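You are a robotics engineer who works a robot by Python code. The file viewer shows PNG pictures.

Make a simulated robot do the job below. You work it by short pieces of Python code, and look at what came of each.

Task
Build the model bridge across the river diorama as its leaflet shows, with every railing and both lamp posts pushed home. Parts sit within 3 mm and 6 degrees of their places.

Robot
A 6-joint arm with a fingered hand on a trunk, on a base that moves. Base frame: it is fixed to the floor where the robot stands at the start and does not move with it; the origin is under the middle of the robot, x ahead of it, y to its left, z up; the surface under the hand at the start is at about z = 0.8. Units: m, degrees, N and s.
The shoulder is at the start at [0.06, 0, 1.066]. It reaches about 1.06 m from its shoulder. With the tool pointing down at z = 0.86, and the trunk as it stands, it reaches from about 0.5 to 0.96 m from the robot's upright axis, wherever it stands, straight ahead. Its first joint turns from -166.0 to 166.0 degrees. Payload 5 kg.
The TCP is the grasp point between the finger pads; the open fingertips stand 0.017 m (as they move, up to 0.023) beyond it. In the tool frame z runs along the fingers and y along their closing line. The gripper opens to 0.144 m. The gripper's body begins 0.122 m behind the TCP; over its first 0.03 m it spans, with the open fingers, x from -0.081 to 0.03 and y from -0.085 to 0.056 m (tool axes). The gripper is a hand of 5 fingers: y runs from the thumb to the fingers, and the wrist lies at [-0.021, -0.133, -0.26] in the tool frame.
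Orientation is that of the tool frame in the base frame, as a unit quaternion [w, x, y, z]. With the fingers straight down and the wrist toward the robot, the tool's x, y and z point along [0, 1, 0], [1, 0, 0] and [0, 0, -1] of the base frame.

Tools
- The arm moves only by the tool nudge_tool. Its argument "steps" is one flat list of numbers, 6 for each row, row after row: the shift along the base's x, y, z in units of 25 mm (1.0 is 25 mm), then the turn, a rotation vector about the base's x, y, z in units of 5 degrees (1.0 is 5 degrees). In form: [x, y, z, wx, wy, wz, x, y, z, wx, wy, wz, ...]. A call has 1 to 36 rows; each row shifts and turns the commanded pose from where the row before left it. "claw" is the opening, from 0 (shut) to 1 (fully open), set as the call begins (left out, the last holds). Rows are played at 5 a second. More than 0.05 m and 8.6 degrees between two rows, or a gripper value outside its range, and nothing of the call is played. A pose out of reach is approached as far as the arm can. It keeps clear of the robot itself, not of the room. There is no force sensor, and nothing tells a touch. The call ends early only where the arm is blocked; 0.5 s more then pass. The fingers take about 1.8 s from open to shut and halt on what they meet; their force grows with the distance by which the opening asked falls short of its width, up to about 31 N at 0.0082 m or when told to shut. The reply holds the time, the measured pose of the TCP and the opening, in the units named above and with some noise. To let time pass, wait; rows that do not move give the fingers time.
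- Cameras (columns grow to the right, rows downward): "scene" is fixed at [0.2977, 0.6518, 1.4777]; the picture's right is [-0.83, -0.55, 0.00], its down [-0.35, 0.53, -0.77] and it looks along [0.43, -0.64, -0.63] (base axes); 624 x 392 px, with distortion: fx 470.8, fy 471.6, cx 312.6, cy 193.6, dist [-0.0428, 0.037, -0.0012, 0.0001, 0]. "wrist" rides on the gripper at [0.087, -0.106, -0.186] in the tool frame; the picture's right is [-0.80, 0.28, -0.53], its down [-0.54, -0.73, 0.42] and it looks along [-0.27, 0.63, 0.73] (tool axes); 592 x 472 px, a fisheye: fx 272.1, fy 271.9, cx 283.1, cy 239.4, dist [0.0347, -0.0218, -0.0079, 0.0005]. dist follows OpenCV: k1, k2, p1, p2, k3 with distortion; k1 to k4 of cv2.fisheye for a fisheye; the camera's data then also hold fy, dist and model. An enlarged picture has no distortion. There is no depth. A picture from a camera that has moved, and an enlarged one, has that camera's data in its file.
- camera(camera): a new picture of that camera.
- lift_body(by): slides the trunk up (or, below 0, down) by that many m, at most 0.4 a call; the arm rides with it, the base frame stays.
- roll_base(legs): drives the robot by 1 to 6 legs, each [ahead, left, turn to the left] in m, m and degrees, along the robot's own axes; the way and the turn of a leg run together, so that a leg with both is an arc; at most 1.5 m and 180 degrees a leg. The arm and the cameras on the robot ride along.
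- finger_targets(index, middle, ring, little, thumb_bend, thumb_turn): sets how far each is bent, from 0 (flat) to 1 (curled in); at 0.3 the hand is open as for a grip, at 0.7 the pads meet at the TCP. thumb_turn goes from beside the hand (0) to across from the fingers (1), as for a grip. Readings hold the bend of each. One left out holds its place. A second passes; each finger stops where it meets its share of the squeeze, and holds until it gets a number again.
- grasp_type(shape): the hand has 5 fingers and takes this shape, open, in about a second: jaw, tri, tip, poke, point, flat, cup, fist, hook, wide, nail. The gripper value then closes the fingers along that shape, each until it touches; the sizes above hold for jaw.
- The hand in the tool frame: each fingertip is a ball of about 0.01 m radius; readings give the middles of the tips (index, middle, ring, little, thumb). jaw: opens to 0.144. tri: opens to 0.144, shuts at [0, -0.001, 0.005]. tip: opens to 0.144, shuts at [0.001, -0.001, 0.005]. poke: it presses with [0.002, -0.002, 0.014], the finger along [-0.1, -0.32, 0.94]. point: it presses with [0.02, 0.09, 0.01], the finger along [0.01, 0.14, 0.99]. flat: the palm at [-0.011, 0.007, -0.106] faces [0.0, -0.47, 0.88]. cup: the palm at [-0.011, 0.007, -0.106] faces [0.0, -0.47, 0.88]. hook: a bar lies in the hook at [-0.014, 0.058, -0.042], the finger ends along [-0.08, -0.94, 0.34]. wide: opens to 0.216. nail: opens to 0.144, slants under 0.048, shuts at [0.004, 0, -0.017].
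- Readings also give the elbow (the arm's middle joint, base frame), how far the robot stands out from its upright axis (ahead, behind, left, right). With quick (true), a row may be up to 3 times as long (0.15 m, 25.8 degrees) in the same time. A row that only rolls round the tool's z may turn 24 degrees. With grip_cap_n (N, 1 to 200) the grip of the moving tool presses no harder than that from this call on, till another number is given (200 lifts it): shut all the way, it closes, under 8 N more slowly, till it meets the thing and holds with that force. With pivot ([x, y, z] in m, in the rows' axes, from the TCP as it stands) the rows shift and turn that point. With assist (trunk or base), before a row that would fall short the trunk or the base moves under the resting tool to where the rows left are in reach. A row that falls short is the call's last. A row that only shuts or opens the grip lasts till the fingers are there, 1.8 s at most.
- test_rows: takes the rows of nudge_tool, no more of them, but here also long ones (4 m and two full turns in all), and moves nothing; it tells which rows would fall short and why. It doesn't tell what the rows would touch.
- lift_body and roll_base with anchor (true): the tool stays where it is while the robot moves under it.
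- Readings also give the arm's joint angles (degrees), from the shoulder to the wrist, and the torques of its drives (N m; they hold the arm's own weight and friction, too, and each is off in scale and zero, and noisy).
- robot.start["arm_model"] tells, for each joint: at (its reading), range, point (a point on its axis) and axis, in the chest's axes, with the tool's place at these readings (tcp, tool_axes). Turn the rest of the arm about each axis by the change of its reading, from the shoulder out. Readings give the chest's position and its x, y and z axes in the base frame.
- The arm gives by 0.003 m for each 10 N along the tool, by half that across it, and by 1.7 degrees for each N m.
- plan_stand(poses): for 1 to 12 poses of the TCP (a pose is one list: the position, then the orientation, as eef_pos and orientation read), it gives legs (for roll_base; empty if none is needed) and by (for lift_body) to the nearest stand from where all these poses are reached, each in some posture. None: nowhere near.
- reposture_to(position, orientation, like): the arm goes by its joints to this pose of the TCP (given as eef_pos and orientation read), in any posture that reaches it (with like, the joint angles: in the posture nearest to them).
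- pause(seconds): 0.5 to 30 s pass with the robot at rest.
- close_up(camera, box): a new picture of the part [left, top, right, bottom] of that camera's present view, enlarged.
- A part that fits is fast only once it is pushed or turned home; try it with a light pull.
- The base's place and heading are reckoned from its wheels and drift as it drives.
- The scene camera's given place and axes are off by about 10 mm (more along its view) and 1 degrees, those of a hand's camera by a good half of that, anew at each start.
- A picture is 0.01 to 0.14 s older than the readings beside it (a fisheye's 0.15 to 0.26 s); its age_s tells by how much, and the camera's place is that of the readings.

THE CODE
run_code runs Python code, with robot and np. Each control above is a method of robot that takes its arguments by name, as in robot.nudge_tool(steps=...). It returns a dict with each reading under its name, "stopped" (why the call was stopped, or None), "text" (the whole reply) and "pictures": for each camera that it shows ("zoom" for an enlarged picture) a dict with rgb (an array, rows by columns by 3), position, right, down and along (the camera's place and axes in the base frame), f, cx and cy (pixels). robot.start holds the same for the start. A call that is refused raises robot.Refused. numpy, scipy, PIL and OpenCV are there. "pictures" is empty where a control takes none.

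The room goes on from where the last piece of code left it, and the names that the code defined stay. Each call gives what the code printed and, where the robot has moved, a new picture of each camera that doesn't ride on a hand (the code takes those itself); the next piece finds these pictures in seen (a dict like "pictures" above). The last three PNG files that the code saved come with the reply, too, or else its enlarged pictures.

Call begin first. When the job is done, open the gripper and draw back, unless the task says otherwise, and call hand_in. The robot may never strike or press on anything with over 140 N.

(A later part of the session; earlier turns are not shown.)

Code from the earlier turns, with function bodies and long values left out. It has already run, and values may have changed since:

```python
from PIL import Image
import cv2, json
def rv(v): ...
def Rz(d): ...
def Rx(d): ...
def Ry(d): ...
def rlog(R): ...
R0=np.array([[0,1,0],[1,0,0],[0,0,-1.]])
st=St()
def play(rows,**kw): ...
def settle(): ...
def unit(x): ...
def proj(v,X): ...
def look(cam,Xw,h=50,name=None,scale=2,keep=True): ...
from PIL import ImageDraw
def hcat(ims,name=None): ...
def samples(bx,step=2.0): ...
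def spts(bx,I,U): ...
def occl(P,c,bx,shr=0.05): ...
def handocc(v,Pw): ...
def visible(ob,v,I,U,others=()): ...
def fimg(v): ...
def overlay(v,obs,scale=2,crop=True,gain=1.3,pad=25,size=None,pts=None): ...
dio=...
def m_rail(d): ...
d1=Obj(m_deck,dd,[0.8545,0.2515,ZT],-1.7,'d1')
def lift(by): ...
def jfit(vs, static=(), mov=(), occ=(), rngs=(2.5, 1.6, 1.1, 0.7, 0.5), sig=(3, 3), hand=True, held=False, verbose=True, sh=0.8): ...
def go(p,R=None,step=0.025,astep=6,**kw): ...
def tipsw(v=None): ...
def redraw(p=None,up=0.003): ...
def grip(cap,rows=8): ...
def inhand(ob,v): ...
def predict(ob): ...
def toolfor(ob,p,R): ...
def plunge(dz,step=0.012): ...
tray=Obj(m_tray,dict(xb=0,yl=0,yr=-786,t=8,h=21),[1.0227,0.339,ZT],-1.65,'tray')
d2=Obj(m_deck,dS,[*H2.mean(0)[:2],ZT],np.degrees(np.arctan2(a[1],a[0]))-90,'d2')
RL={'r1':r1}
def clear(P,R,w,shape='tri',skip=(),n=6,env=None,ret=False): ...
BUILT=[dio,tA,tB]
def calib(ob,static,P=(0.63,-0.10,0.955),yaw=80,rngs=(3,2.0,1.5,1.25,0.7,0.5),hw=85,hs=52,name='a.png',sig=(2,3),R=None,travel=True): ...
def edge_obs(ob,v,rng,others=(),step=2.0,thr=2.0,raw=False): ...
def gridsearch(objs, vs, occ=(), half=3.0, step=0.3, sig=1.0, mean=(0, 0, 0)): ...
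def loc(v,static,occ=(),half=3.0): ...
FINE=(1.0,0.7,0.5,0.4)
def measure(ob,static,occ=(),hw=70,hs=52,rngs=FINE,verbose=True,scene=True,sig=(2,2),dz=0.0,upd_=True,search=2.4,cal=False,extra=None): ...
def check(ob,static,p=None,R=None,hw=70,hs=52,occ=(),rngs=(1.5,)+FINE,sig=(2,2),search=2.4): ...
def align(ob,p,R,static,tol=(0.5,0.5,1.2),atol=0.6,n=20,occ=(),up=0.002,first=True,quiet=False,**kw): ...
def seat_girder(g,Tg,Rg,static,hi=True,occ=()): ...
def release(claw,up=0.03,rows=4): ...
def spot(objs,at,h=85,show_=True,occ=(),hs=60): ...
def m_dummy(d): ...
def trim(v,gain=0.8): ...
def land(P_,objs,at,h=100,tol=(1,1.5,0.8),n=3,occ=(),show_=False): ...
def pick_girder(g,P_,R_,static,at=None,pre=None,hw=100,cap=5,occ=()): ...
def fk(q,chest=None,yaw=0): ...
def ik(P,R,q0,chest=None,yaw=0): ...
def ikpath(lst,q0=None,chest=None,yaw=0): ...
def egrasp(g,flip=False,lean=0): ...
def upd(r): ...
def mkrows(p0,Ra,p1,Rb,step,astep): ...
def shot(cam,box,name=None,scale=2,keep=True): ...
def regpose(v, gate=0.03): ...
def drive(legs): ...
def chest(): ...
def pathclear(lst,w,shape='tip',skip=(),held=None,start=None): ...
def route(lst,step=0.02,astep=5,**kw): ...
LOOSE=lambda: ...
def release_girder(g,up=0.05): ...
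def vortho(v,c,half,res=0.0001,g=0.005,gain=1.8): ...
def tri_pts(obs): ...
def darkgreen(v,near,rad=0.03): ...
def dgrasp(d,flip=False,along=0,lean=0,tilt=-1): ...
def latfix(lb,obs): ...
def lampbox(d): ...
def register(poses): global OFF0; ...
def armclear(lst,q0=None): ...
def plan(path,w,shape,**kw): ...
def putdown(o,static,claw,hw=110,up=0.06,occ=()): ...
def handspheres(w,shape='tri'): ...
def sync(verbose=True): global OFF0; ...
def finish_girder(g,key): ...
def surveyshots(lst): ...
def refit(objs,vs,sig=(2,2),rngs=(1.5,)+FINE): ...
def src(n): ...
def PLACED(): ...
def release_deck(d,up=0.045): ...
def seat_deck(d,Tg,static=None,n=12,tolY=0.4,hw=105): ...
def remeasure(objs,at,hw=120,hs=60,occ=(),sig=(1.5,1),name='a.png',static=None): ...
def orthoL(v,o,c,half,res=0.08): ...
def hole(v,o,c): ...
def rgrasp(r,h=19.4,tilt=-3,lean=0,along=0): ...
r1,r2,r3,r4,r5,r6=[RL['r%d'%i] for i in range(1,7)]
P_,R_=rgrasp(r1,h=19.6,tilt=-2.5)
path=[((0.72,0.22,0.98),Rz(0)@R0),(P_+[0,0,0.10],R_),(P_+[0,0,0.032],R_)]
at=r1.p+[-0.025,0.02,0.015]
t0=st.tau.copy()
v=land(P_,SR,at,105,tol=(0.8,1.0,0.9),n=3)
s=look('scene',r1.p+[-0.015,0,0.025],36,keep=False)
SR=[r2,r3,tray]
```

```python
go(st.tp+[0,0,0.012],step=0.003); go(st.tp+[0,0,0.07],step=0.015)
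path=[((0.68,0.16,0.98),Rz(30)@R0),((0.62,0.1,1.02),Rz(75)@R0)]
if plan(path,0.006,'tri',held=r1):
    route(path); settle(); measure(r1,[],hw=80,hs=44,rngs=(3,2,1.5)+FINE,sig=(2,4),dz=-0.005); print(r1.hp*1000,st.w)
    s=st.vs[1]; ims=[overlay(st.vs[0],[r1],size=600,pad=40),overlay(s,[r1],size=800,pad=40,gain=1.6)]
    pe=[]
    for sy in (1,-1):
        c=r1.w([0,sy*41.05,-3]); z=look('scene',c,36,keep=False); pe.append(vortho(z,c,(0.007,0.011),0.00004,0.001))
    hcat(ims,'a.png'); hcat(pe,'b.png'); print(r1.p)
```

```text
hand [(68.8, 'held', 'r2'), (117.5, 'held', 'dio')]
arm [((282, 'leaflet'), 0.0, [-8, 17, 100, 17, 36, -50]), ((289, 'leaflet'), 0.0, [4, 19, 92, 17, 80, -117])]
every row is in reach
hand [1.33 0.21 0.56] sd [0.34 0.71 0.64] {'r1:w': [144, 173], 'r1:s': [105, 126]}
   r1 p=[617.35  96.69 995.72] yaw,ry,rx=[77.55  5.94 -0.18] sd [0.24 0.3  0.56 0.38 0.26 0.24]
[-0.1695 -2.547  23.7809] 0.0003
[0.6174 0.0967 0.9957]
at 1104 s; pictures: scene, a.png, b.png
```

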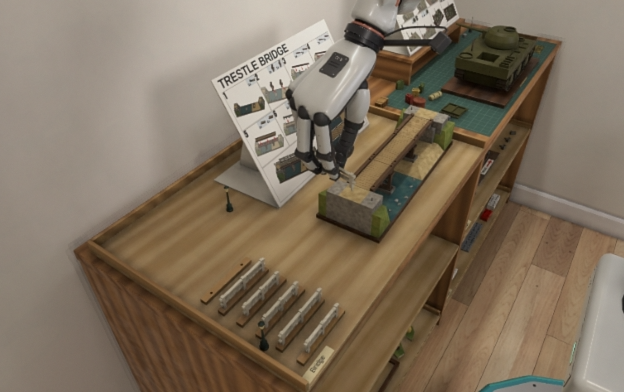

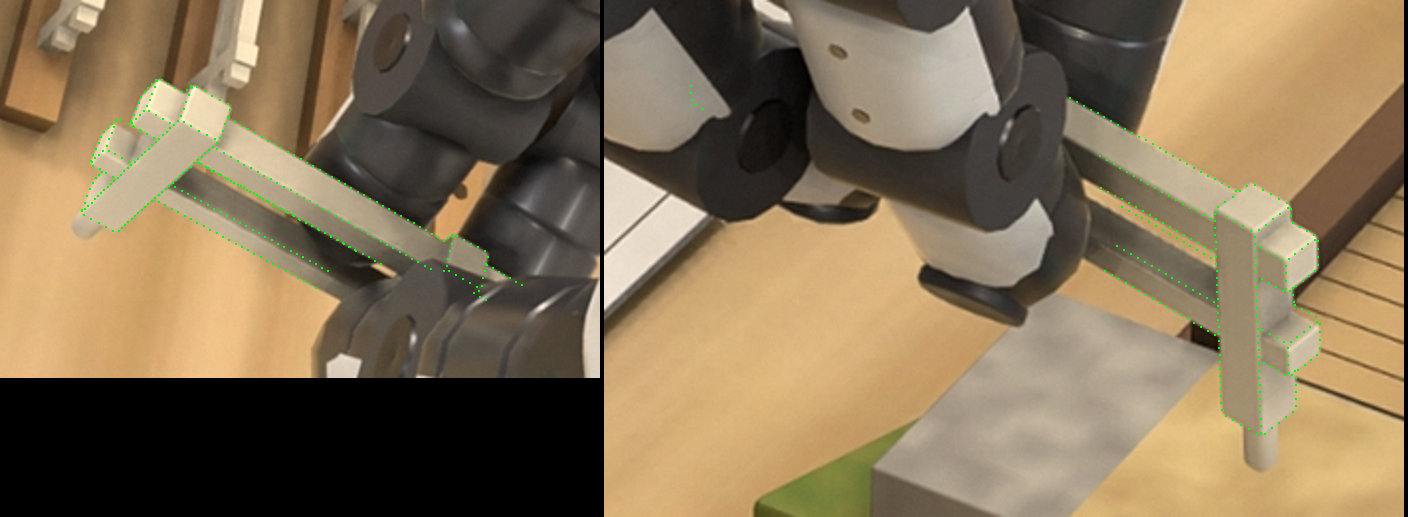

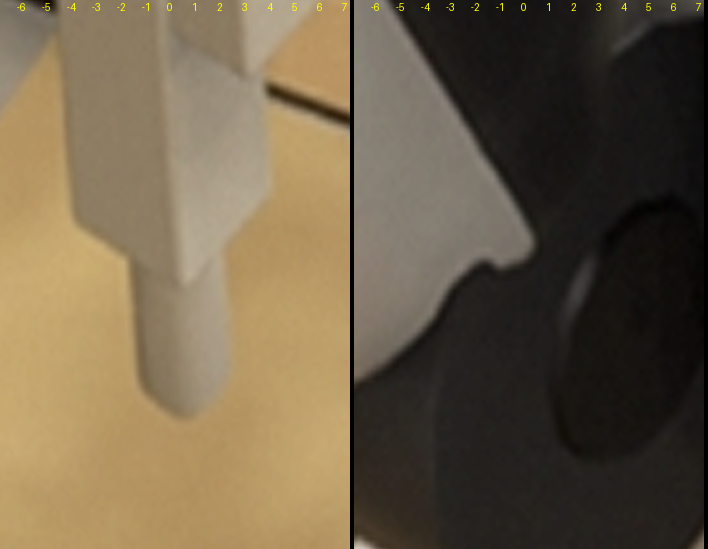

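```python
def rev_pts(ob,v,step=1.0):
    c=(v['o']-ob.p)@ob.R*1000; P=[];T=[]
    for cx,cy,prof,rims in ob.revs:
        prof=np.array(prof,float); q=c[:2]-[cx,cy]; d=np.linalg.norm(q); ph=np.arctan2(q[1],q[0])
        for (ra,za),(rb,zb) in zip(prof[:-1],prof[1:]):
            if abs(zb-za)<0.3: continue
            k=(rb-ra)/(zb-za); n=max(1,int(abs(zb-za)/step))
            for t in (np.arange(n)+.5)/n:
                r=ra+(rb-ra)*t; z=za+(zb-za)*t; cs=(r-k*(z-c[2]))/d
                if abs(cs)>=0.98: continue
                for s in (1,-1):
                    th=ph+s*np.arccos(cs); P.append([cx+r*np.cos(th),cy+r*np.sin(th),z]); T.append([k*np.cos(th),k*np.sin(th),1])
        for i in rims:
            r,z=prof[i]; n=max(8,int(2*np.pi*r/step))
            for th in np.arange(n)*2*np.pi/n: P.append([cx+r*np.cos(th),cy+r*np.sin(th),z]); T.append([-np.sin(th),np.cos(th),0])
    P=np.array(P); T=unit(np.array(T,float)); D=unit(c-P); ok=np.ones(len(P),bool); ts=np.r_[np.arange(0.3,8,0.3),np.arange(8,80,1.0)]
    Q=P[:,None]+D[:,None]*ts[None,:,None]
    for cx,cy,prof,rims in ob.revs:
        prof=np.array(prof,float); rr=np.interp(Q[...,2],prof[:,1]+np.arange(len(prof))*1e-4,prof[:,0],left=0,right=0); ok&=~(np.hypot(Q[...,0]-cx,Q[...,1]-cy)<rr-0.08).any(1)
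    return P[ok],T[ok]
_eo0=edge_obs if '_eo0' not in globals() else _eo0
def rev_obs(ob,v,rng,others=(),thr=2.0,raw=False):
    P,T=rev_pts(ob,v,getattr(ob,'rstep',1.0)); c=(v['o']-ob.p)@ob.R*1000; Pw=ob.w(P); ok=np.ones(len(P),bool)
    if not getattr(ob,'noedge',False): ok&=~occl(P,c,ob.bx())
    for o in others: ok&=~occl((Pw-o.p)@o.R*1000,(v['o']-o.p)@o.R*1000,o.bx(),0.3)
    uv=proj(v,Pw); H,W=v['rgb'].shape[:2]; ok&=(uv[:,0]>4)&(uv[:,0]<W-5)&(uv[:,1]>4)&(uv[:,1]<H-5)&((Pw-v['o'])@v['R'][:,2]>0)&~handocc(v,Pw)
    if ok.sum()<2: return None
    P,T,Pw,uv=P[ok],T[ok],Pw[ok],uv[ok]; tg=proj(v,ob.w(P+T))-uv; sc=v['f']/((Pw.mean(0)-v['o'])@v['R'][:,2])/1000
    good=np.linalg.norm(tg,axis=1)>0.25*sc; tg=unit(tg); n=np.c_[-tg[:,1],tg[:,0]]; R_=max(rng*sc,1.5); s=np.arange(-np.ceil(R_)-1,np.ceil(R_)+1.01,0.5); prof=0
    for a in (-0.3*sc,0,0.3*sc):
        Q=(uv[:,None]+n[:,None]*s[None,:,None]+tg[:,None]*a).astype(np.float32); prof=prof+cv2.remap(fimg(v),Q[...,0],Q[...,1],cv2.INTER_LINEAR,borderMode=cv2.BORDER_REPLICATE)/3
    g=np.linalg.norm(prof[:,2:]-prof[:,:-2],axis=2); s=s[1:-1]
    if raw:
        J=np.stack([((proj(v,Pw+0.001*np.eye(3)[k])-uv)*n).sum(1) for k in range(3)],1); return dict(g=np.sqrt(np.minimum(g[good],25)),J=J[good],s0=s[0])
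    pk=np.zeros_like(g); pk[:,1:-1]=(g[:,1:-1]>=g[:,:-2])&(g[:,1:-1]>g[:,2:]); sco=np.minimum(g,40)**0.7*pk*np.exp(-0.5*(s/(0.6*R_))**2); j=np.clip(sco.argmax(1),1,len(s)-2); r_=np.arange(len(j))
    a,b,c_=g[r_,j-1],g[r_,j],g[r_,j+1]; off=s[j]+0.5*np.clip(0.5*(a-c_)/(a-2*b+c_-1e-9),-1,1); N=int(good.sum()); good&=(b>thr)&(sco.max(1)>0)
    if good.sum()==0: return None
    return dict(ob=ob,v=v,P=P[good],t=(uv+n*off[:,None])[good],n=n[good],sc=sc,w=np.minimum(b[good]/10,1)**0.5,N=N)
def edge_obs(ob,v,rng,others=(),step=2.0,thr=2.0,raw=False):
    a=None if getattr(ob,'noedge',False) else _eo0(ob,v,rng,others,1.3 if ob.fn is m_rail else step,thr,raw)
    b=rev_obs(ob,v,rng,others,thr,raw) if getattr(ob,'revs',None) else None
    if a is None or b is None: return a or b
    if raw:
        if a['g'].shape[1]==b['g'].shape[1]: a['g']=np.r_[a['g'],b['g']]; a['J']=np.r_[a['J'],b['J']]
        return a
    for k in ('P','t','n','w'): a[k]=np.concatenate([a[k],b[k]])
    a['N']+=b['N']; return a
def crop(v,X,objs=(),half=0.02,size=500,gain=1.4,pts=None):
    X=np.array(X); uv=proj(v,X[None])[0]; h=half*v['f']/((X-v['o'])@v['R'][:,2]); k=size/(2*h)
    M=np.array([[k,0,size/2-k*uv[0]],[0,k,size/2-k*uv[1]]]); im=Image.fromarray(cv2.warpAffine(np.clip(v['rgb']*gain,0,255).astype(np.uint8),M,(size,size),flags=cv2.INTER_CUBIC)); d=ImageDraw.Draw(im)
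    cols=[(0,255,0),(0,255,255),(255,0,255),(255,255,0)]
    for i,ob in enumerate(objs):
        L=[]
        if not getattr(ob,'noedge',False):
            bx=ob.bx(); I,U,AX=samples(bx,1.0); ok=visible(ob,v,I,U,[o for o in objs if o is not ob]); L.append(spts(bx,I[ok],U[ok]))
        if getattr(ob,'revs',None):
            P=rev_pts(ob,v,0.7)[0]
            if not getattr(ob,'noedge',False): P=P[~occl(P,(v['o']-ob.p)@ob.R*1000,ob.bx())]
            L.append(P)
        P=np.concatenate(L)
        if len(P):
            for u,w in proj(v,ob.w(P))@M[:,:2].T+M[:,2]: d.rectangle([u-.5,w-.5,u+.5,w+.5],fill=cols[i%4])
    if pts is not None:
        for u,w in proj(v,np.array(pts))@M[:,:2].T+M[:,2]: d.line([u-5,w,u+5,w],fill=(255,0,0)); d.line([u,w-5,u,w+5],fill=(255,0,0))
    return im
PEG=[(1.25,-7.8),(1.9,-6.6),(1.9,0)]
for r in RL.values(): r.revs=[(0,s*r.d['S']/2,PEG,[0]) for s in (1,-1)]; r.rstep=0.7
path=[((0.63,-0.06,0.99),Rz(70)@R0),((0.64,-0.09,0.955),Rz(65)@Ry(-5)@R0)]
if plan(path,0.006,'tri',held=r1):
    route(path); settle(); calib(r1,[dio,d2,d1],hw=90,hs=44,travel=False,name=None)
    hcat([crop(v,r1.w([0,41,10]),[r1],0.025,700) for v in st.vs],'a.png')
```

```text
hand [(72.0, 'held', 'd2'), (36.9, 'held', 'd2')]
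arm [((282, 'leaflet'), 0.0, [20, 25, 87, 14, 86, -128]), ((265, 'leaflet'), 0.0, [24, 29, 88, 22, 83, -132])]
every row is in reach
hand [ 0.32  0.56 -0.52] sd [0.1  0.11 0.17] {'dio:w': [143, 171], 'd2:w': [311, 350], 'd1:w': [156, 158], 'r1:w': [242, 284], 'r1:s': [189, 249]}
   r1 p=[637.36 -90.23 930.52] yaw,ry,rx=[67.45  1.3  -0.51] sd [0.11 0.14 0.2  0.24 0.19 0.19]
hp [ 0.02 -2.53 24.03] hR [ 2.84  6.48 -0.18] 0.0007
at 1108 s; pictures: scene, a.png
```

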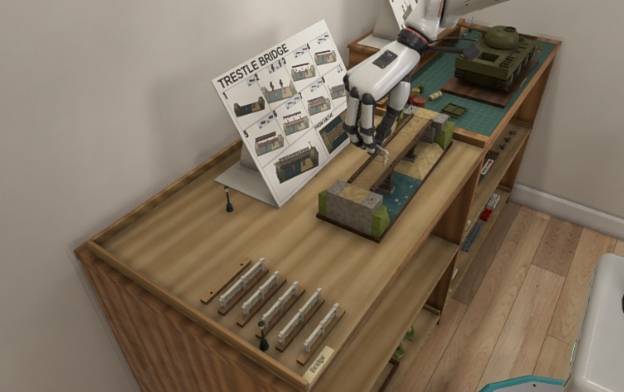

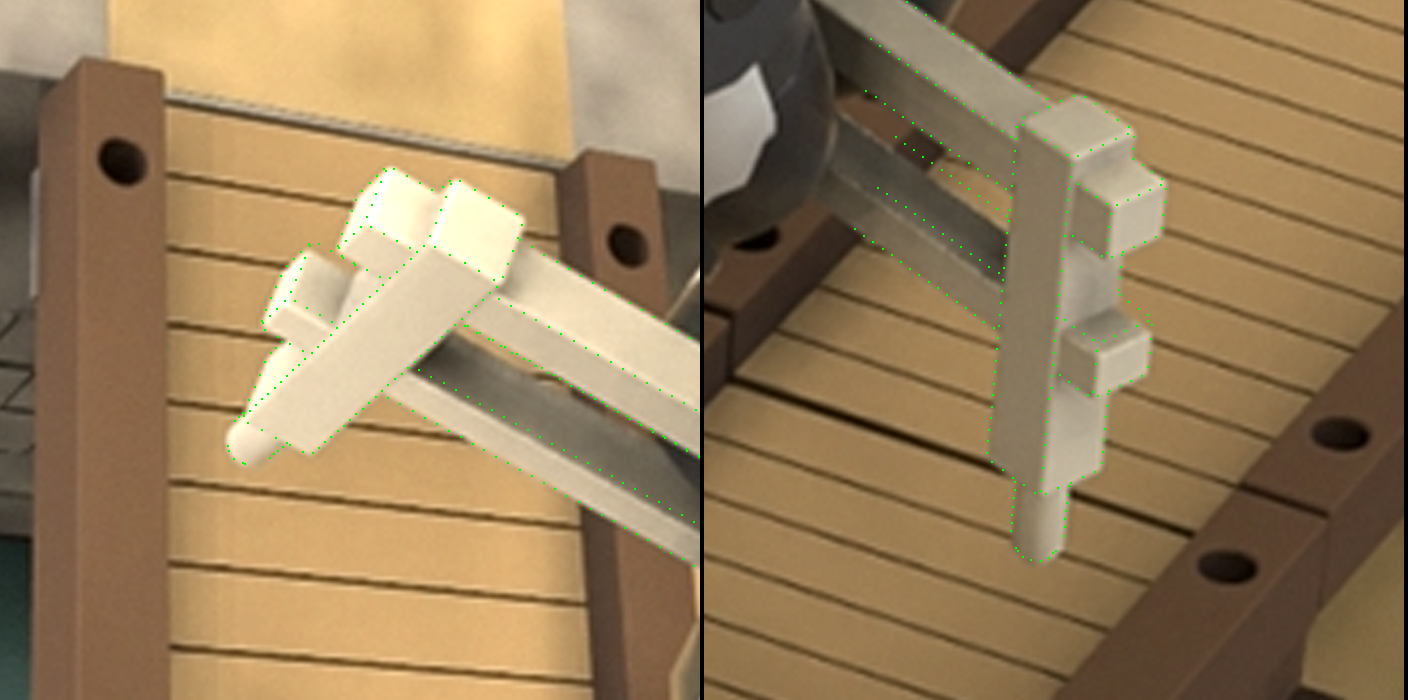

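```python
def dR(d): return d.R if d.R[0,0]>0 else d.R@Rz(180)
def rtarget(d,side): return d.p+dR(d)@np.array([side*25.35,0,15.64])/1000,dR(d)
def pegerr(r,Tg,Rg):
    S=r.d['S']/2; a=r.w(np.array([[0,S,-7.8],[0,-S,-7.8]])); b=Tg+np.array([[0,S,0],[0,-S,0]])@Rg.T/1000
    return (a-b)@Rg*1000
def ralign(r,Tg,Rg,static,occ,gap=2.2,tol=0.42,n=16,hw=90,hs=46,first=True):
    p=Tg+[0,0,(7.8+gap)/1000]; offs=[st.off.copy()]
    if first: P_,R_=toolfor(r,p,Rg); go(P_,R_,step=0.006); upd(robot.pause(seconds=0.5))
    for i in range(n):
        vs=measure(r,static,occ,verbose=False,hw=hw,hs=hs,sig=(0.5,0.25,0.25,0.8,1.0,0.6),cal=True,search=0); E=pegerr(r,Tg,Rg); a=np.degrees(rlog(r.R@Rg.T))
        okk=np.hypot(E[:,0],E[:,1]).max()<tol*1.2 and abs(a[1])<1.0 and abs(a[0])<0.6 and E[:,2].min()>0.5 and E[:,2].max()<gap+1.5
        print(i,'pegs',np.round(E,2).tolist(),'ang',np.round(a,2),'hp',np.round(r.hp*1000,1),list(st.f['q'].values())[-4:])
        if okk: return True
        if i==n-1 or np.abs(E[:,:2]).max()>6 or np.abs(a).max()>8: print('gave up'); return False
        offs.append(st.cp-vs[0]['P']); st.off=np.mean(offs[-4:],0)
        st.tR=rv(-np.radians(a)*0.7*(abs(a)>np.array([0.25,0.4,0.2])))@st.tR
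        redraw(p-(st.tR@(st.cR.T@vs[0]['RT']))@r.hp,0.002)
Tg,Rg=rtarget(d2,1); P_,R_=toolfor(r1,Tg,Rg); print(clear(P_,R_,0.006,'tri',skip=[r1],n=3))
stat=[dio,d2,d1]; occ=[o for o in BUILT if o not in stat]
if plan([(P_+[0,0,0.045],R_),(P_+[0,0,0.018],R_)],0.006,'tri',held=r1):
    go(P_+[0,0,0.045],R_,astep=5); go(P_+[0,0,0.018],step=0.008)
    ok=ralign(r1,Tg,Rg,stat,occ)
    H=[Tg+Rg@[0,s*0.04105,0] for s in (1,-1)]
    hcat([crop(st.vs[0],H[0],[r1,d2],0.015,560,pts=H),crop(st.vs[1],H[0],[r1,d2],0.015,560,pts=H),crop(st.vs[1],H[1],[r1,d2],0.015,560,pts=H)],'a.png')
```

```text
[(10.3, 'thumb', 'd2'), (16.6, 'nailT', 'g3'), (27.2, 'nailT', 'g4')]
hand [(37.3, 'held', 'd2'), (18.0, 'held', 'd2')]
arm [((287, 'leaflet'), 0.0, [13, 7, 118, 28, 16, -43]), ((319, 'leaflet'), 0.0, [13, 10, 119, 39, 13, -52])]
every row is in reach
0 pegs [[-0.2, 0.1, 2.35], [-0.04, 0.11, 3.05]] ang [-0.49 -0.13  0.11] hp [-0.3 -2.6 24. ] [[286, 305], [107, 109], [256, 301], [314, 369]]
at 1114 s; pictures: scene, a.png
```

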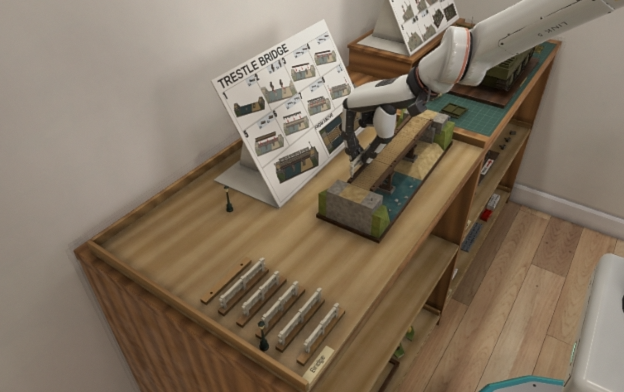

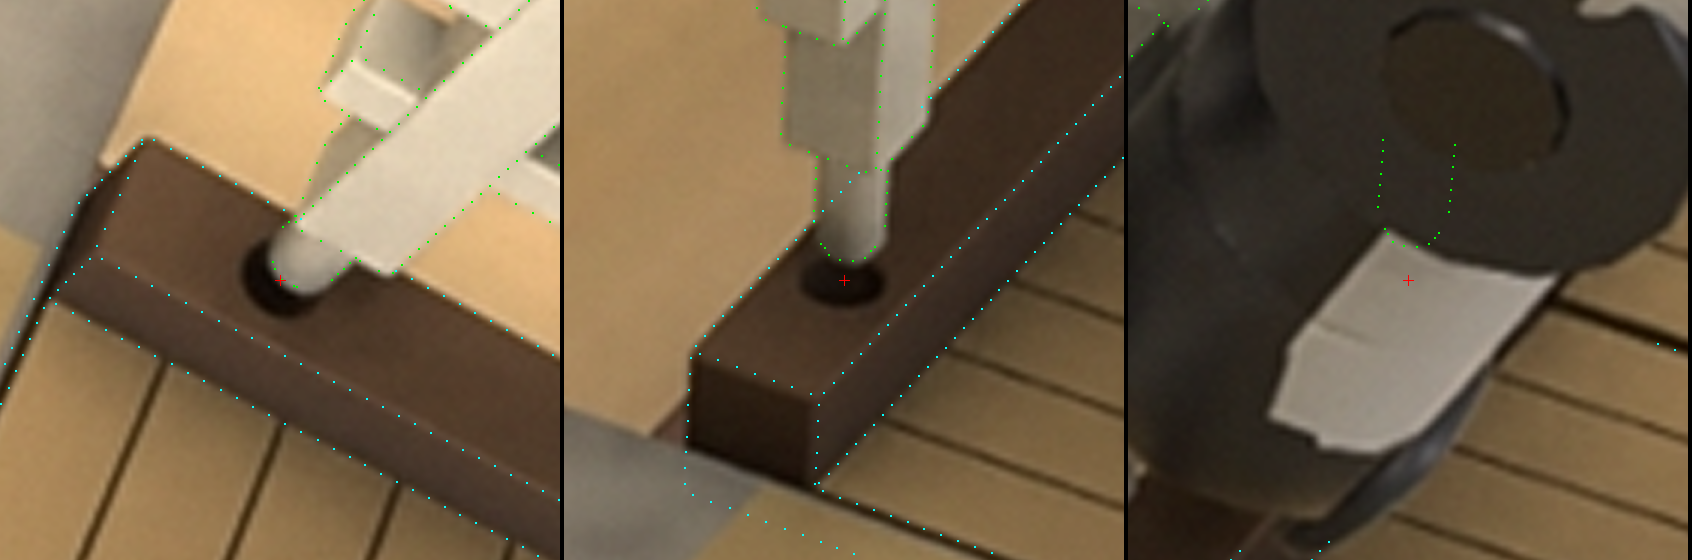

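```python
def taum(n=4):
    T_=[]
    for i in range(n): upd(robot.pause(seconds=0.5)); T_.append(st.tau.copy())
    return np.mean(T_,0)
def rstate(r,d,Tg,Rg,static,occ,t0=None,pic='a.png',hw=90,hs=46):
    # railing (held) and its deck, both free
    dd=d.copy(); dd.name=d.name; predict(r); c=r.w([0,0,10]); vs=[look('wrist',c,hw,keep=False),look('scene',c,hs,keep=False)]; v=vs[0]
    stt=[o for o in static if o is not d]; loc(v,static,[r]+list(occ)); r.p=v['P']+v['RT']@r.hp; r.R=v['RT']@r.hR
    r.p=r.p+gridsearch([r],vs,list(static)+list(occ),1.6,0.2,sig=1.0)/1000
    f=jfit(vs,stt,[r,dd],occ,(1.5,)+FINE,sig=(1,1.5),verbose=False); inhand(r,v); st.vs=vs; st.dd=dd
    print('rail',np.round((r.p-Tg)@Rg*1000,2),'ang',np.round(np.degrees(rlog(r.R@Rg.T)),2),'hp',np.round(r.hp*1000,2),'| deck',np.round((dd.p-d.p)@Rg*1000,2),np.round(np.degrees(rlog(dd.R@d.R.T)),2),'| tau',None if t0 is None else np.round(st.tau-t0,2),list(f['q'].values())[-4:])
    if pic:
        H=[Tg+Rg@[0,s*r.d['S']/2000,0] for s in (1,-1)]
        hcat([crop(vs[0],H[0],[r,dd],0.018,560),crop(vs[1],H[0],[r,dd],0.018,560),crop(vs[1],Tg,[],0.06,560)],pic)
t0=taum(); plunge(0.0072,step=0.008); rstate(r1,d2,Tg,Rg,stat,occ,t0)
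```

```text
rail [-1.42 -0.32  2.88] ang [-0.98 -0.48 -0.16] hp [-0.19 -2.66 23.86] | deck [-1.27 -0.47 -0.15] [ 0.23  0.08 -0.18] | tau [-0.12 -0.21  0.04  0.07 -0.02  0.19  0.02] [[265, 294], [310, 374], [256, 294], [247, 279]]
at 1117 s; pictures: scene, a.png
```

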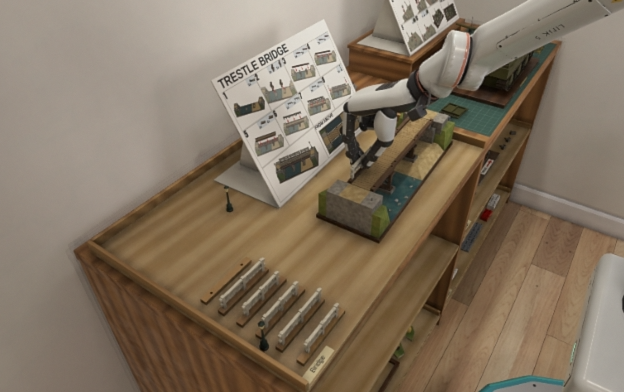

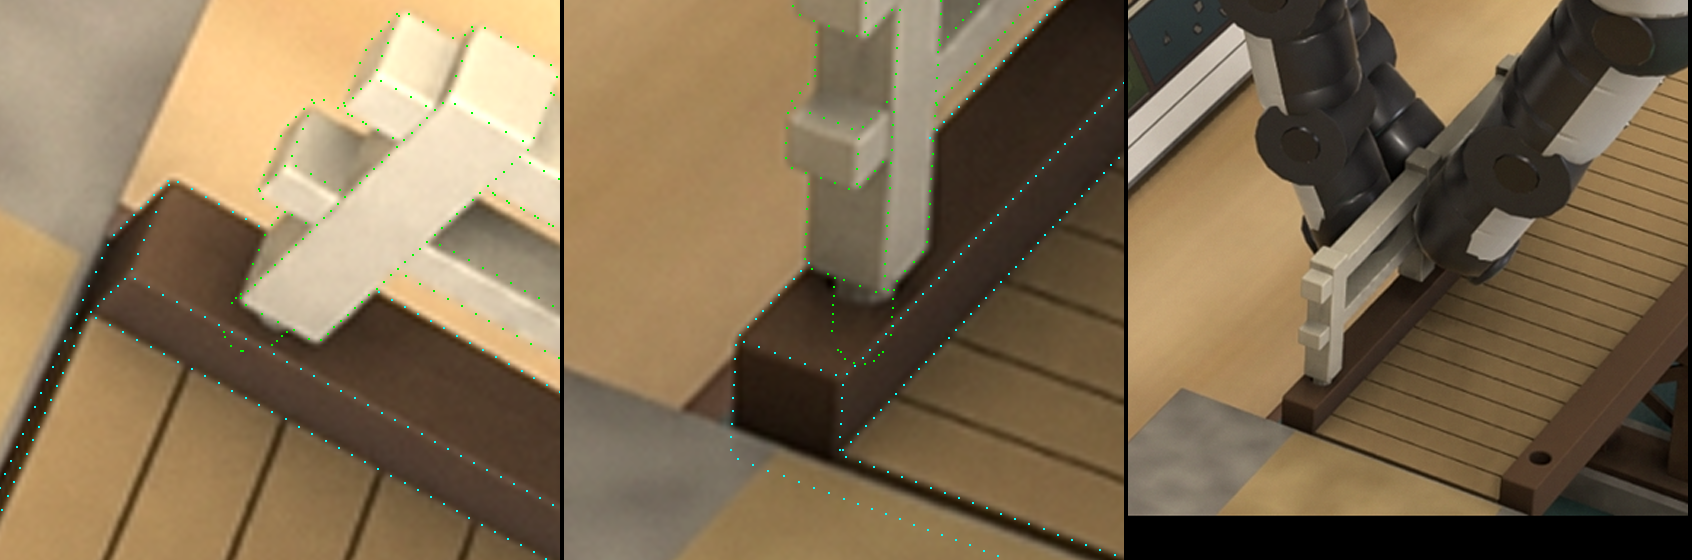

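```python
t0=taum(); go(st.tp+[0.0008,0.0002,-0.0035],step=0.002); t1=taum(); print(np.round(t1-t0,2)); rstate(r1,d2,Tg,Rg,stat,occ,t0)
```

```text
[-0.12 -0.02 -0.01  0.13  0.03  0.03 -0.  ]
rail [0.59 0.12 0.17] ang [ 0.05 -0.03 -0.8 ] hp [ 0.08 -2.53 23.72] | deck [ 0.06  0.01 -0.02] [ 0.19  0.56 -0.43] | tau [-0.02 -0.01 -0.08  0.1   0.09  0.01 -0.03] [[242, 286], [283, 346], [272, 289], [241, 275]]
at 1122 s; pictures: scene, a.png
```

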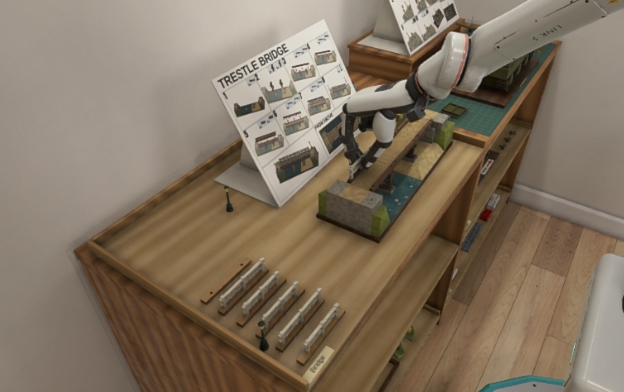

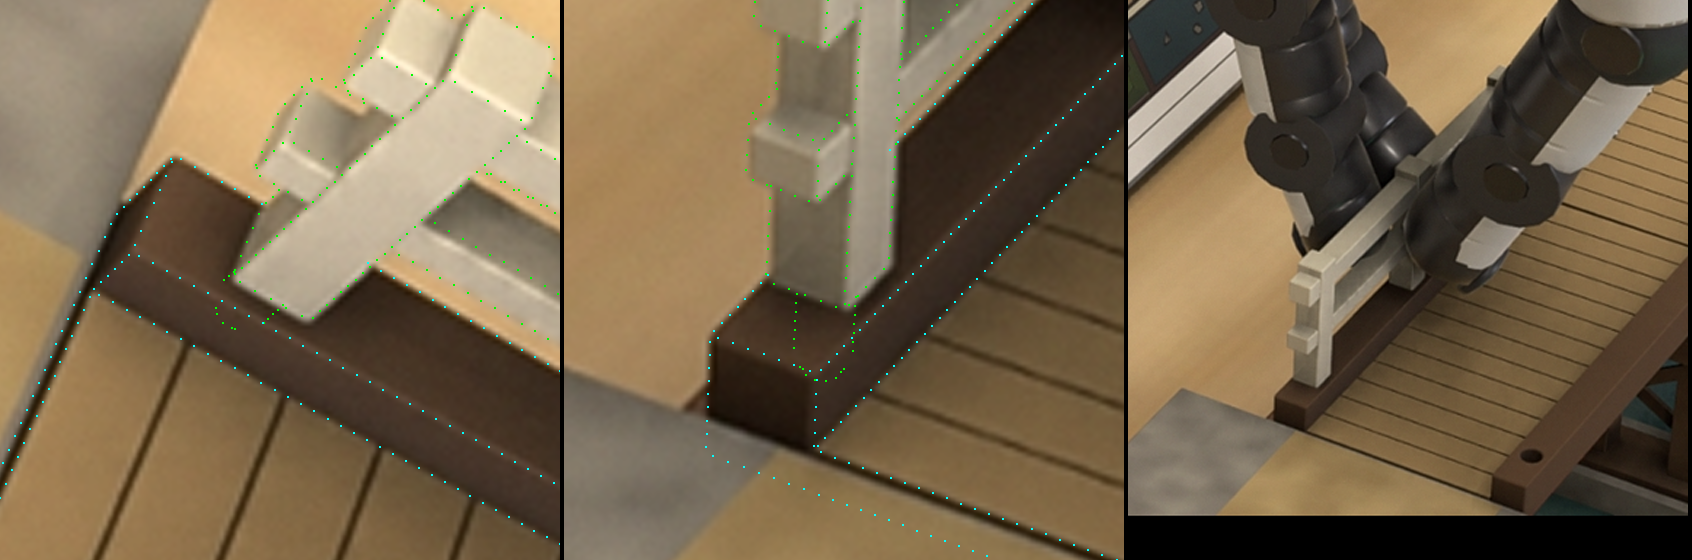

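```python
go(st.tp+[-0.0003,0,-0.002],step=0.002); t1=taum(); print(np.round(t1-t0,2)); rstate(r1,d2,Tg,Rg,stat,occ,t0); print(st.tips[[0,1,4]].tolist())
```

```text
[ 0.51  1.95  0.04  1.38 -0.29  0.05 -0.11]
rail [ 0.5  -0.13 -0.02] ang [ 0.08  0.27 -0.85] hp [-0.12 -2.64 23.28] | deck [-0.15 -0.03  0.04] [ 0.2   0.89 -0.59] | tau [ 0.48  1.93  0.02  1.35 -0.28  0.05 -0.11] [[227, 277], [291, 349], [272, 293], [236, 276]]
[[0.0114, 0.0096, 0.0066], [-0.0126, 0.0095, 0.0039], [-0.0003, -0.0112, 0.004]]
at 1125 s; pictures: scene, a.png
```

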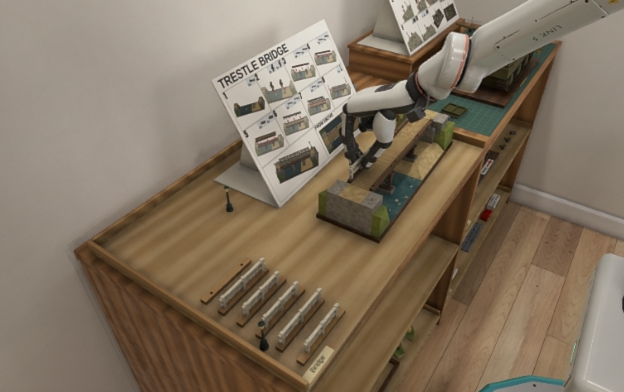

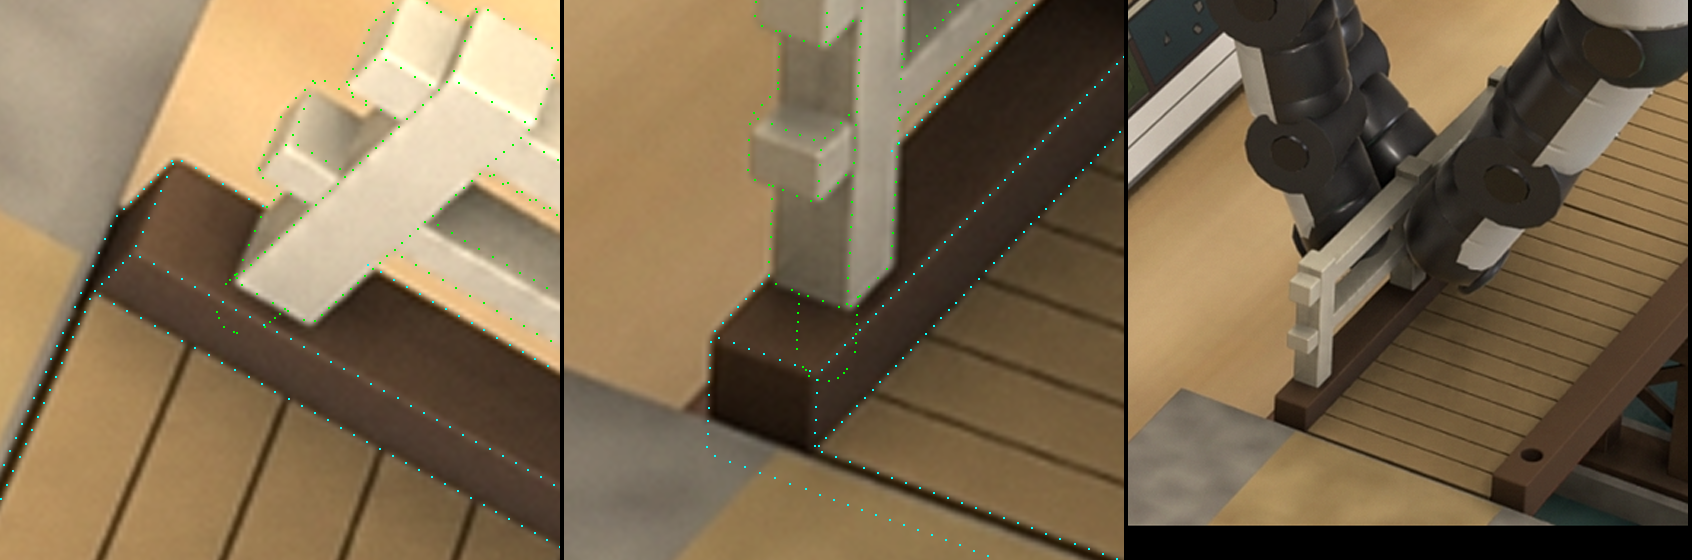

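```python
def jac():
    c=chest(); p,R,_=fk(st.q,c); J=[]
    for i in range(7):
        q=st.q.astype(float).copy(); q[i]+=0.1; p2,R2,_=fk(q,c); J.append(np.r_[p2-p,rlog(R2@R.T)]/np.radians(0.1))
    return np.array(J)
def force(dt):
    J=jac(); w=np.array([1,1,1,1,2,2,2.]); return np.round(np.linalg.lstsq(J[:,:3]*w[:,None],dt*w,rcond=None)[0],1)
print(force(t1-t0))
go(st.tp+[-0.0003,0,-0.002],step=0.002); t1=taum(); print(force(t1-t0)); rstate(r1,d2,Tg,Rg,stat,occ,t0); print(st.tips[[0,1,4]].tolist())
```

```text
[-0.1 -0.8 -3.2]
[-0.  -0.8 -5.6]
rail [-0.   -0.16  0.04] ang [ 0.06 -0.   -1.05] hp [-0.05 -2.26 23.1 ] | deck [-0.46 -0.02 -0.01] [ 0.16  0.54 -0.69] | tau [ 0.53  3.33  0.03  2.21 -0.48  0.22 -0.14] [[237, 285], [288, 348], [269, 287], [241, 276]]
[[0.013, 0.0086, 0.0062], [-0.0126, 0.0095, 0.0039], [0.0003, -0.0109, 0.0042]]
at 1127 s; pictures: scene, a.png
```

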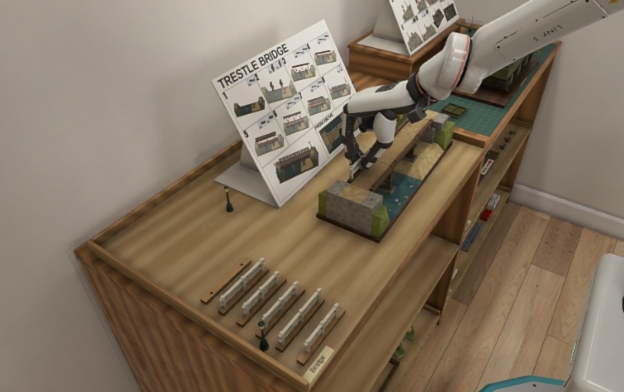

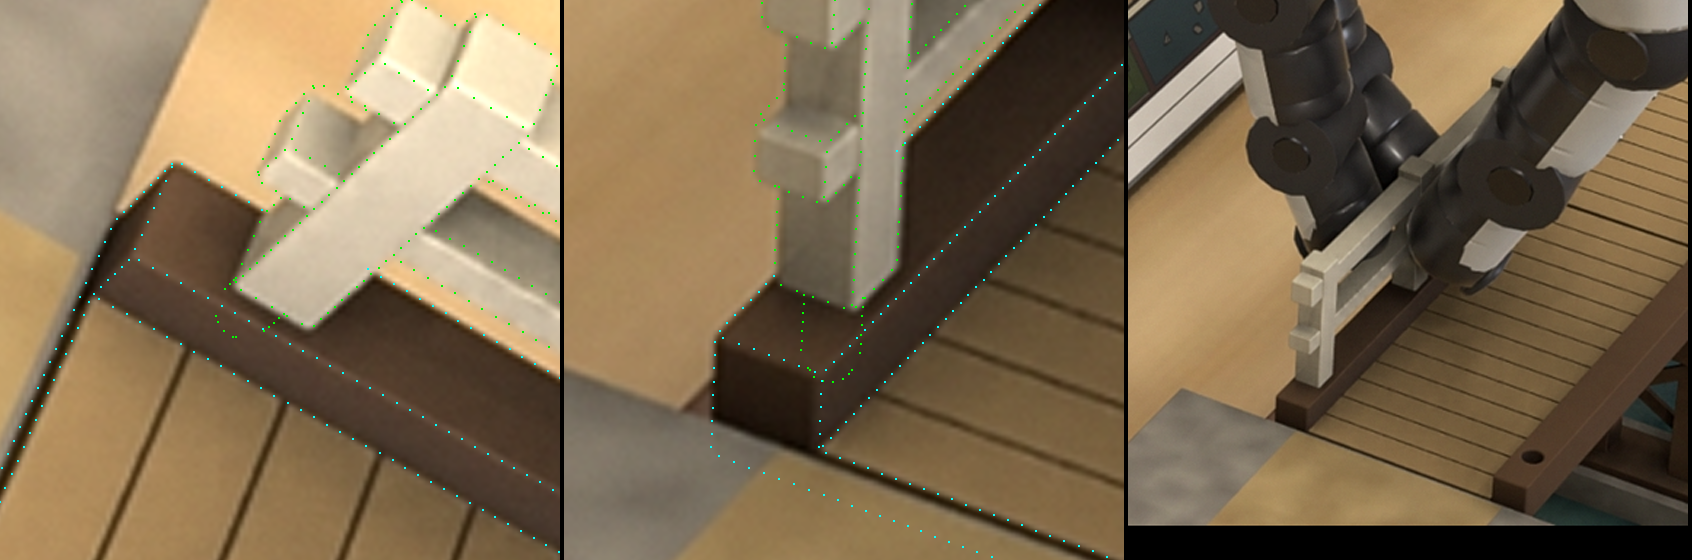

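```python
go(st.tp+[0.0003,0,0.006],step=0.002); t1=taum(); print(force(t1-t0)); rstate(r1,d2,Tg,Rg,stat,occ,t0)
```

```text
[ 0.2 -0.1  0.2]
rail [-0.28 -0.66  2.35] ang [-1.05  0.43 -1.64] hp [-0.42 -2.45 23.59] | deck [-0.6  -0.28 -0.1 ] [ 0.19  0.04 -1.4 ] | tau [-0.04 -0.15  0.04 -0.18  0.03 -0.05  0.01] [[244, 278], [285, 345], [268, 292], [242, 277]]
at 1131 s; pictures: scene, a.png
```

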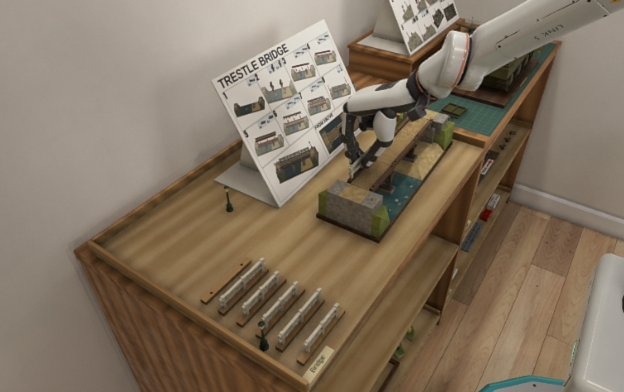

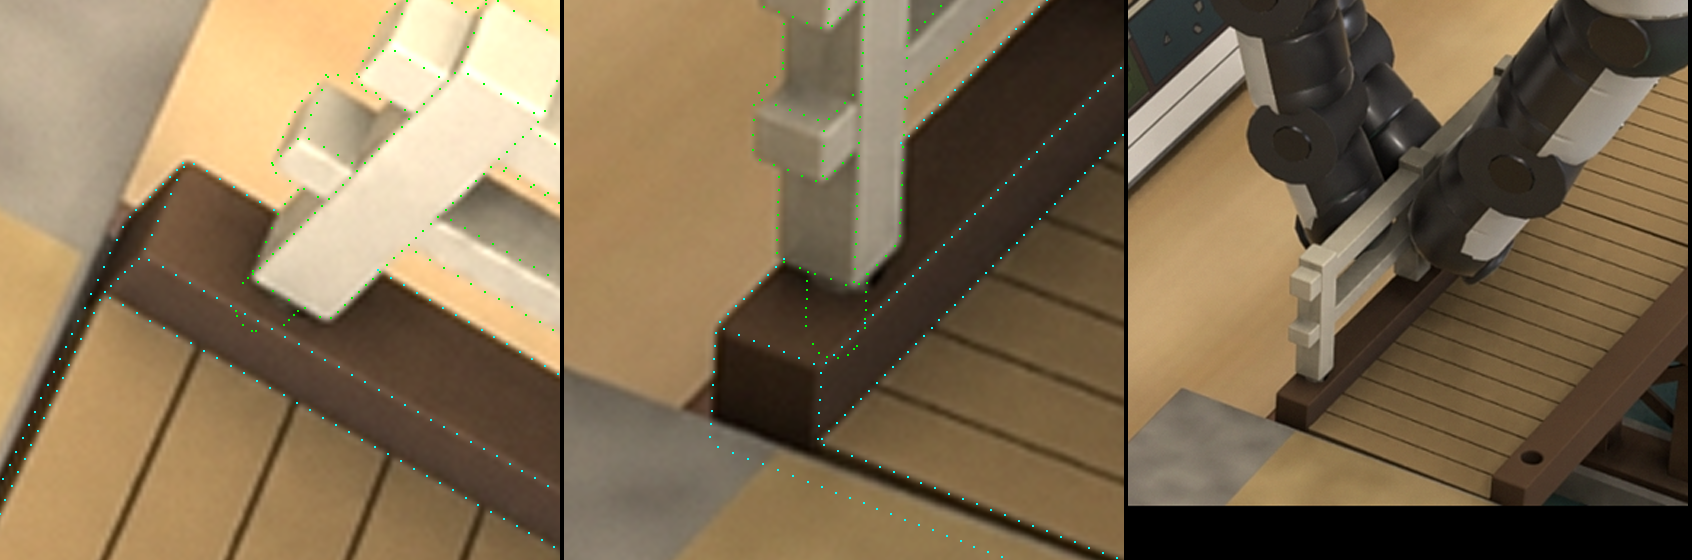

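```python
play([[0]*6]*3,claw=0,grip_cap_n=20)
go(st.tp+[0.0003,0.0003,-0.0022],Rz(1.1)@Rx(0.5)@st.tR,step=0.002); t1=taum(2); print(force(t1-t0)); rstate(r1,d2,Tg,Rg,stat,occ,t0,pic=None)
z0=st.tp[2]
for i in range(4):
    go(st.tp+[0,0,-0.002],step=0.002); t1=taum(2); F=force(t1-t0); print(round((st.tp[2]-z0)*1000,1),F); rstate(r1,d2,Tg,Rg,stat,occ,t0,pic='b.png')
    if -F[2]>11.5 or abs(np.degrees(rlog(st.dd.R@d2.R.T))[1])>2.5: break
```

```text
[-1.   0.2  0. ]
rail [ 0.57 -0.58  0.24] ang [-0.08  0.46 -0.55] hp [-0.6  -2.26 23.59] | deck [-0.1  -0.4   0.01] [ 0.21  0.69 -0.56] | tau [ 0.04  0.39  0.08  0.42 -0.01  0.22 -0.08] [[233, 290], [291, 341], [246, 285], [246, 276]]
-2.0 [-0.3  0.7 -2.8]
rail [ 0.41 -0.37  0.1 ] ang [ 0.06  0.18 -0.59] hp [-0.58 -2.17 23.36] | deck [-0.35 -0.19  0.12] [ 0.14  0.73 -0.61] | tau [-0.24  1.91 -0.08  1.38 -0.15  0.44 -0.1 ] [[224, 289], [279, 342], [254, 284], [236, 275]]
-4.0 [ 0.2  0.3 -5.5]
rail [ 0.85 -0.38 -0.02] ang [ 0.03  1.45 -0.55] hp [-0.42 -2.76 22.72] | deck [ 0.08 -0.1   0.08] [-0.2   2.63 -0.77] | tau [ 0.03  3.38  0.02  2.38 -0.33  0.45 -0.18] [[222, 290], [295, 350], [251, 292], [213, 277]]
at 1136 s; pictures: scene, b.png
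```

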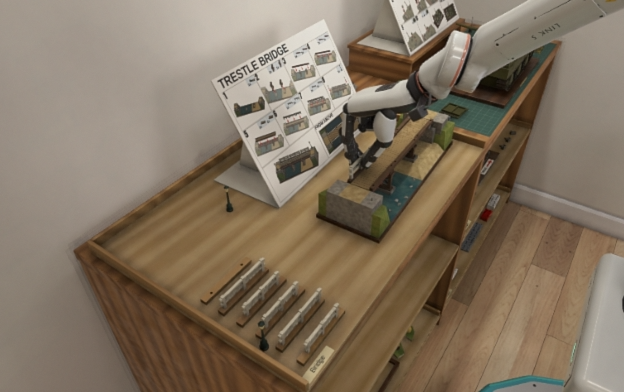

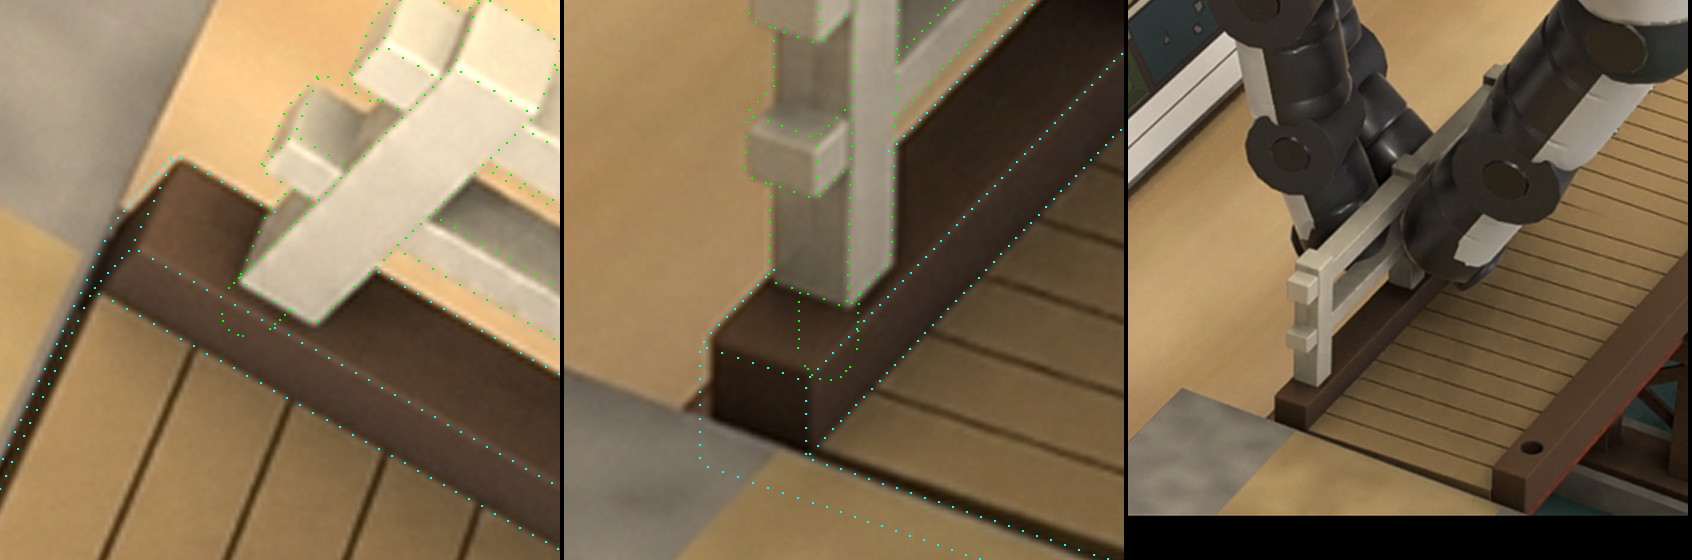

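```python
go(st.tp+[-0.0016,0,0.0],step=0.002); t1=taum(2); print(force(t1-t0)); rstate(r1,d2,Tg,Rg,stat,occ,t0,pic='b.png'); print(st.tips[[0,1,4]].tolist())
```

```text
[-0.3 -0.2 -5.8]
rail [ 0.34 -0.53 -0.01] ang [ 0.07  0.82 -0.63] hp [-0.38 -2.43 22.91] | deck [-0.43 -0.36  0.2 ] [ 0.2   1.42 -0.62] | tau [ 0.42  3.81  0.09  2.49 -0.39  0.41 -0.18] [[221, 270], [270, 329], [249, 293], [227, 277]]
[[0.014, 0.0088, 0.0059], [-0.0131, 0.0095, 0.0056], [0.0002, -0.0099, 0.0036]]
at 1138 s; pictures: scene, b.png
```

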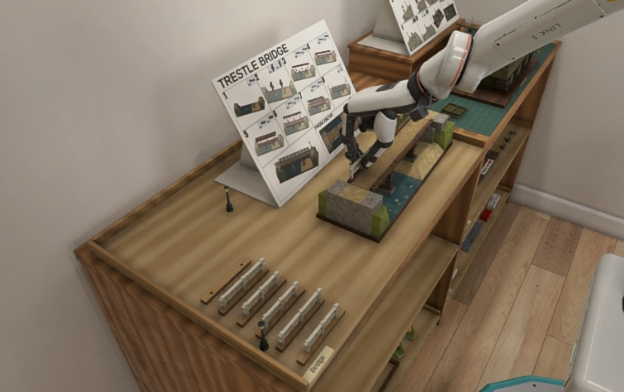

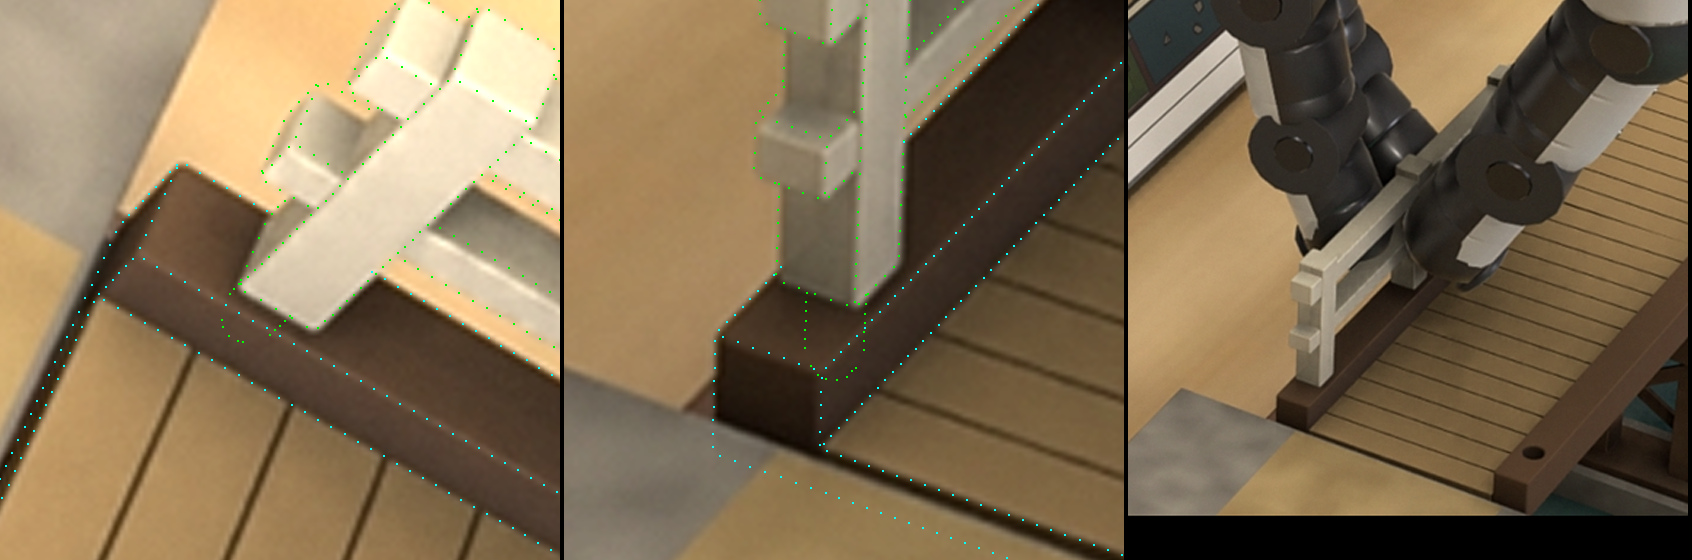

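```python
for i in range(4):
    tl=np.degrees(rlog(st.dd.R@d2.R.T))[1]
    go(st.tp+[-0.0005-0.0007*np.clip(tl,0,2),0,-0.0018],step=0.002); t1=taum(2); F=force(t1-t0); print(round((st.tp[2]-z0)*1000,1),F); rstate(r1,d2,Tg,Rg,stat,occ,t0,pic='b.png')
    if -F[2]>11.5 or abs(np.degrees(rlog(st.dd.R@d2.R.T))[1])>2.5: break
```

```text
-5.8 [ 0.1  0.9 -9.6]
rail [-1.53 -0.18  0.04] ang [ 0.09  0.53 -0.39] hp [-0.61 -2.23 22.77] | deck [-1.55 -0.14  0.02] [ 0.22  0.69 -0.28] | tau [-0.03  5.85 -0.02  4.12 -0.66  0.77 -0.23] [[236, 277], [262, 322], [274, 291], [239, 276]]
-7.6 [  0.   -0.9 -13.3]
rail [-1.42 -0.33 -0.03] ang [ 0.09  1.41 -0.44] hp [-0.36 -2.55 22.2 ] | deck [-1.5  -0.3   0.12] [ 0.35  1.66 -0.28] | tau [ 1.11  8.35  0.04  5.67 -1.03  0.57 -0.36] [[228, 279], [280, 350], [251, 291], [229, 280]]
at 1141 s; pictures: scene, b.png
```

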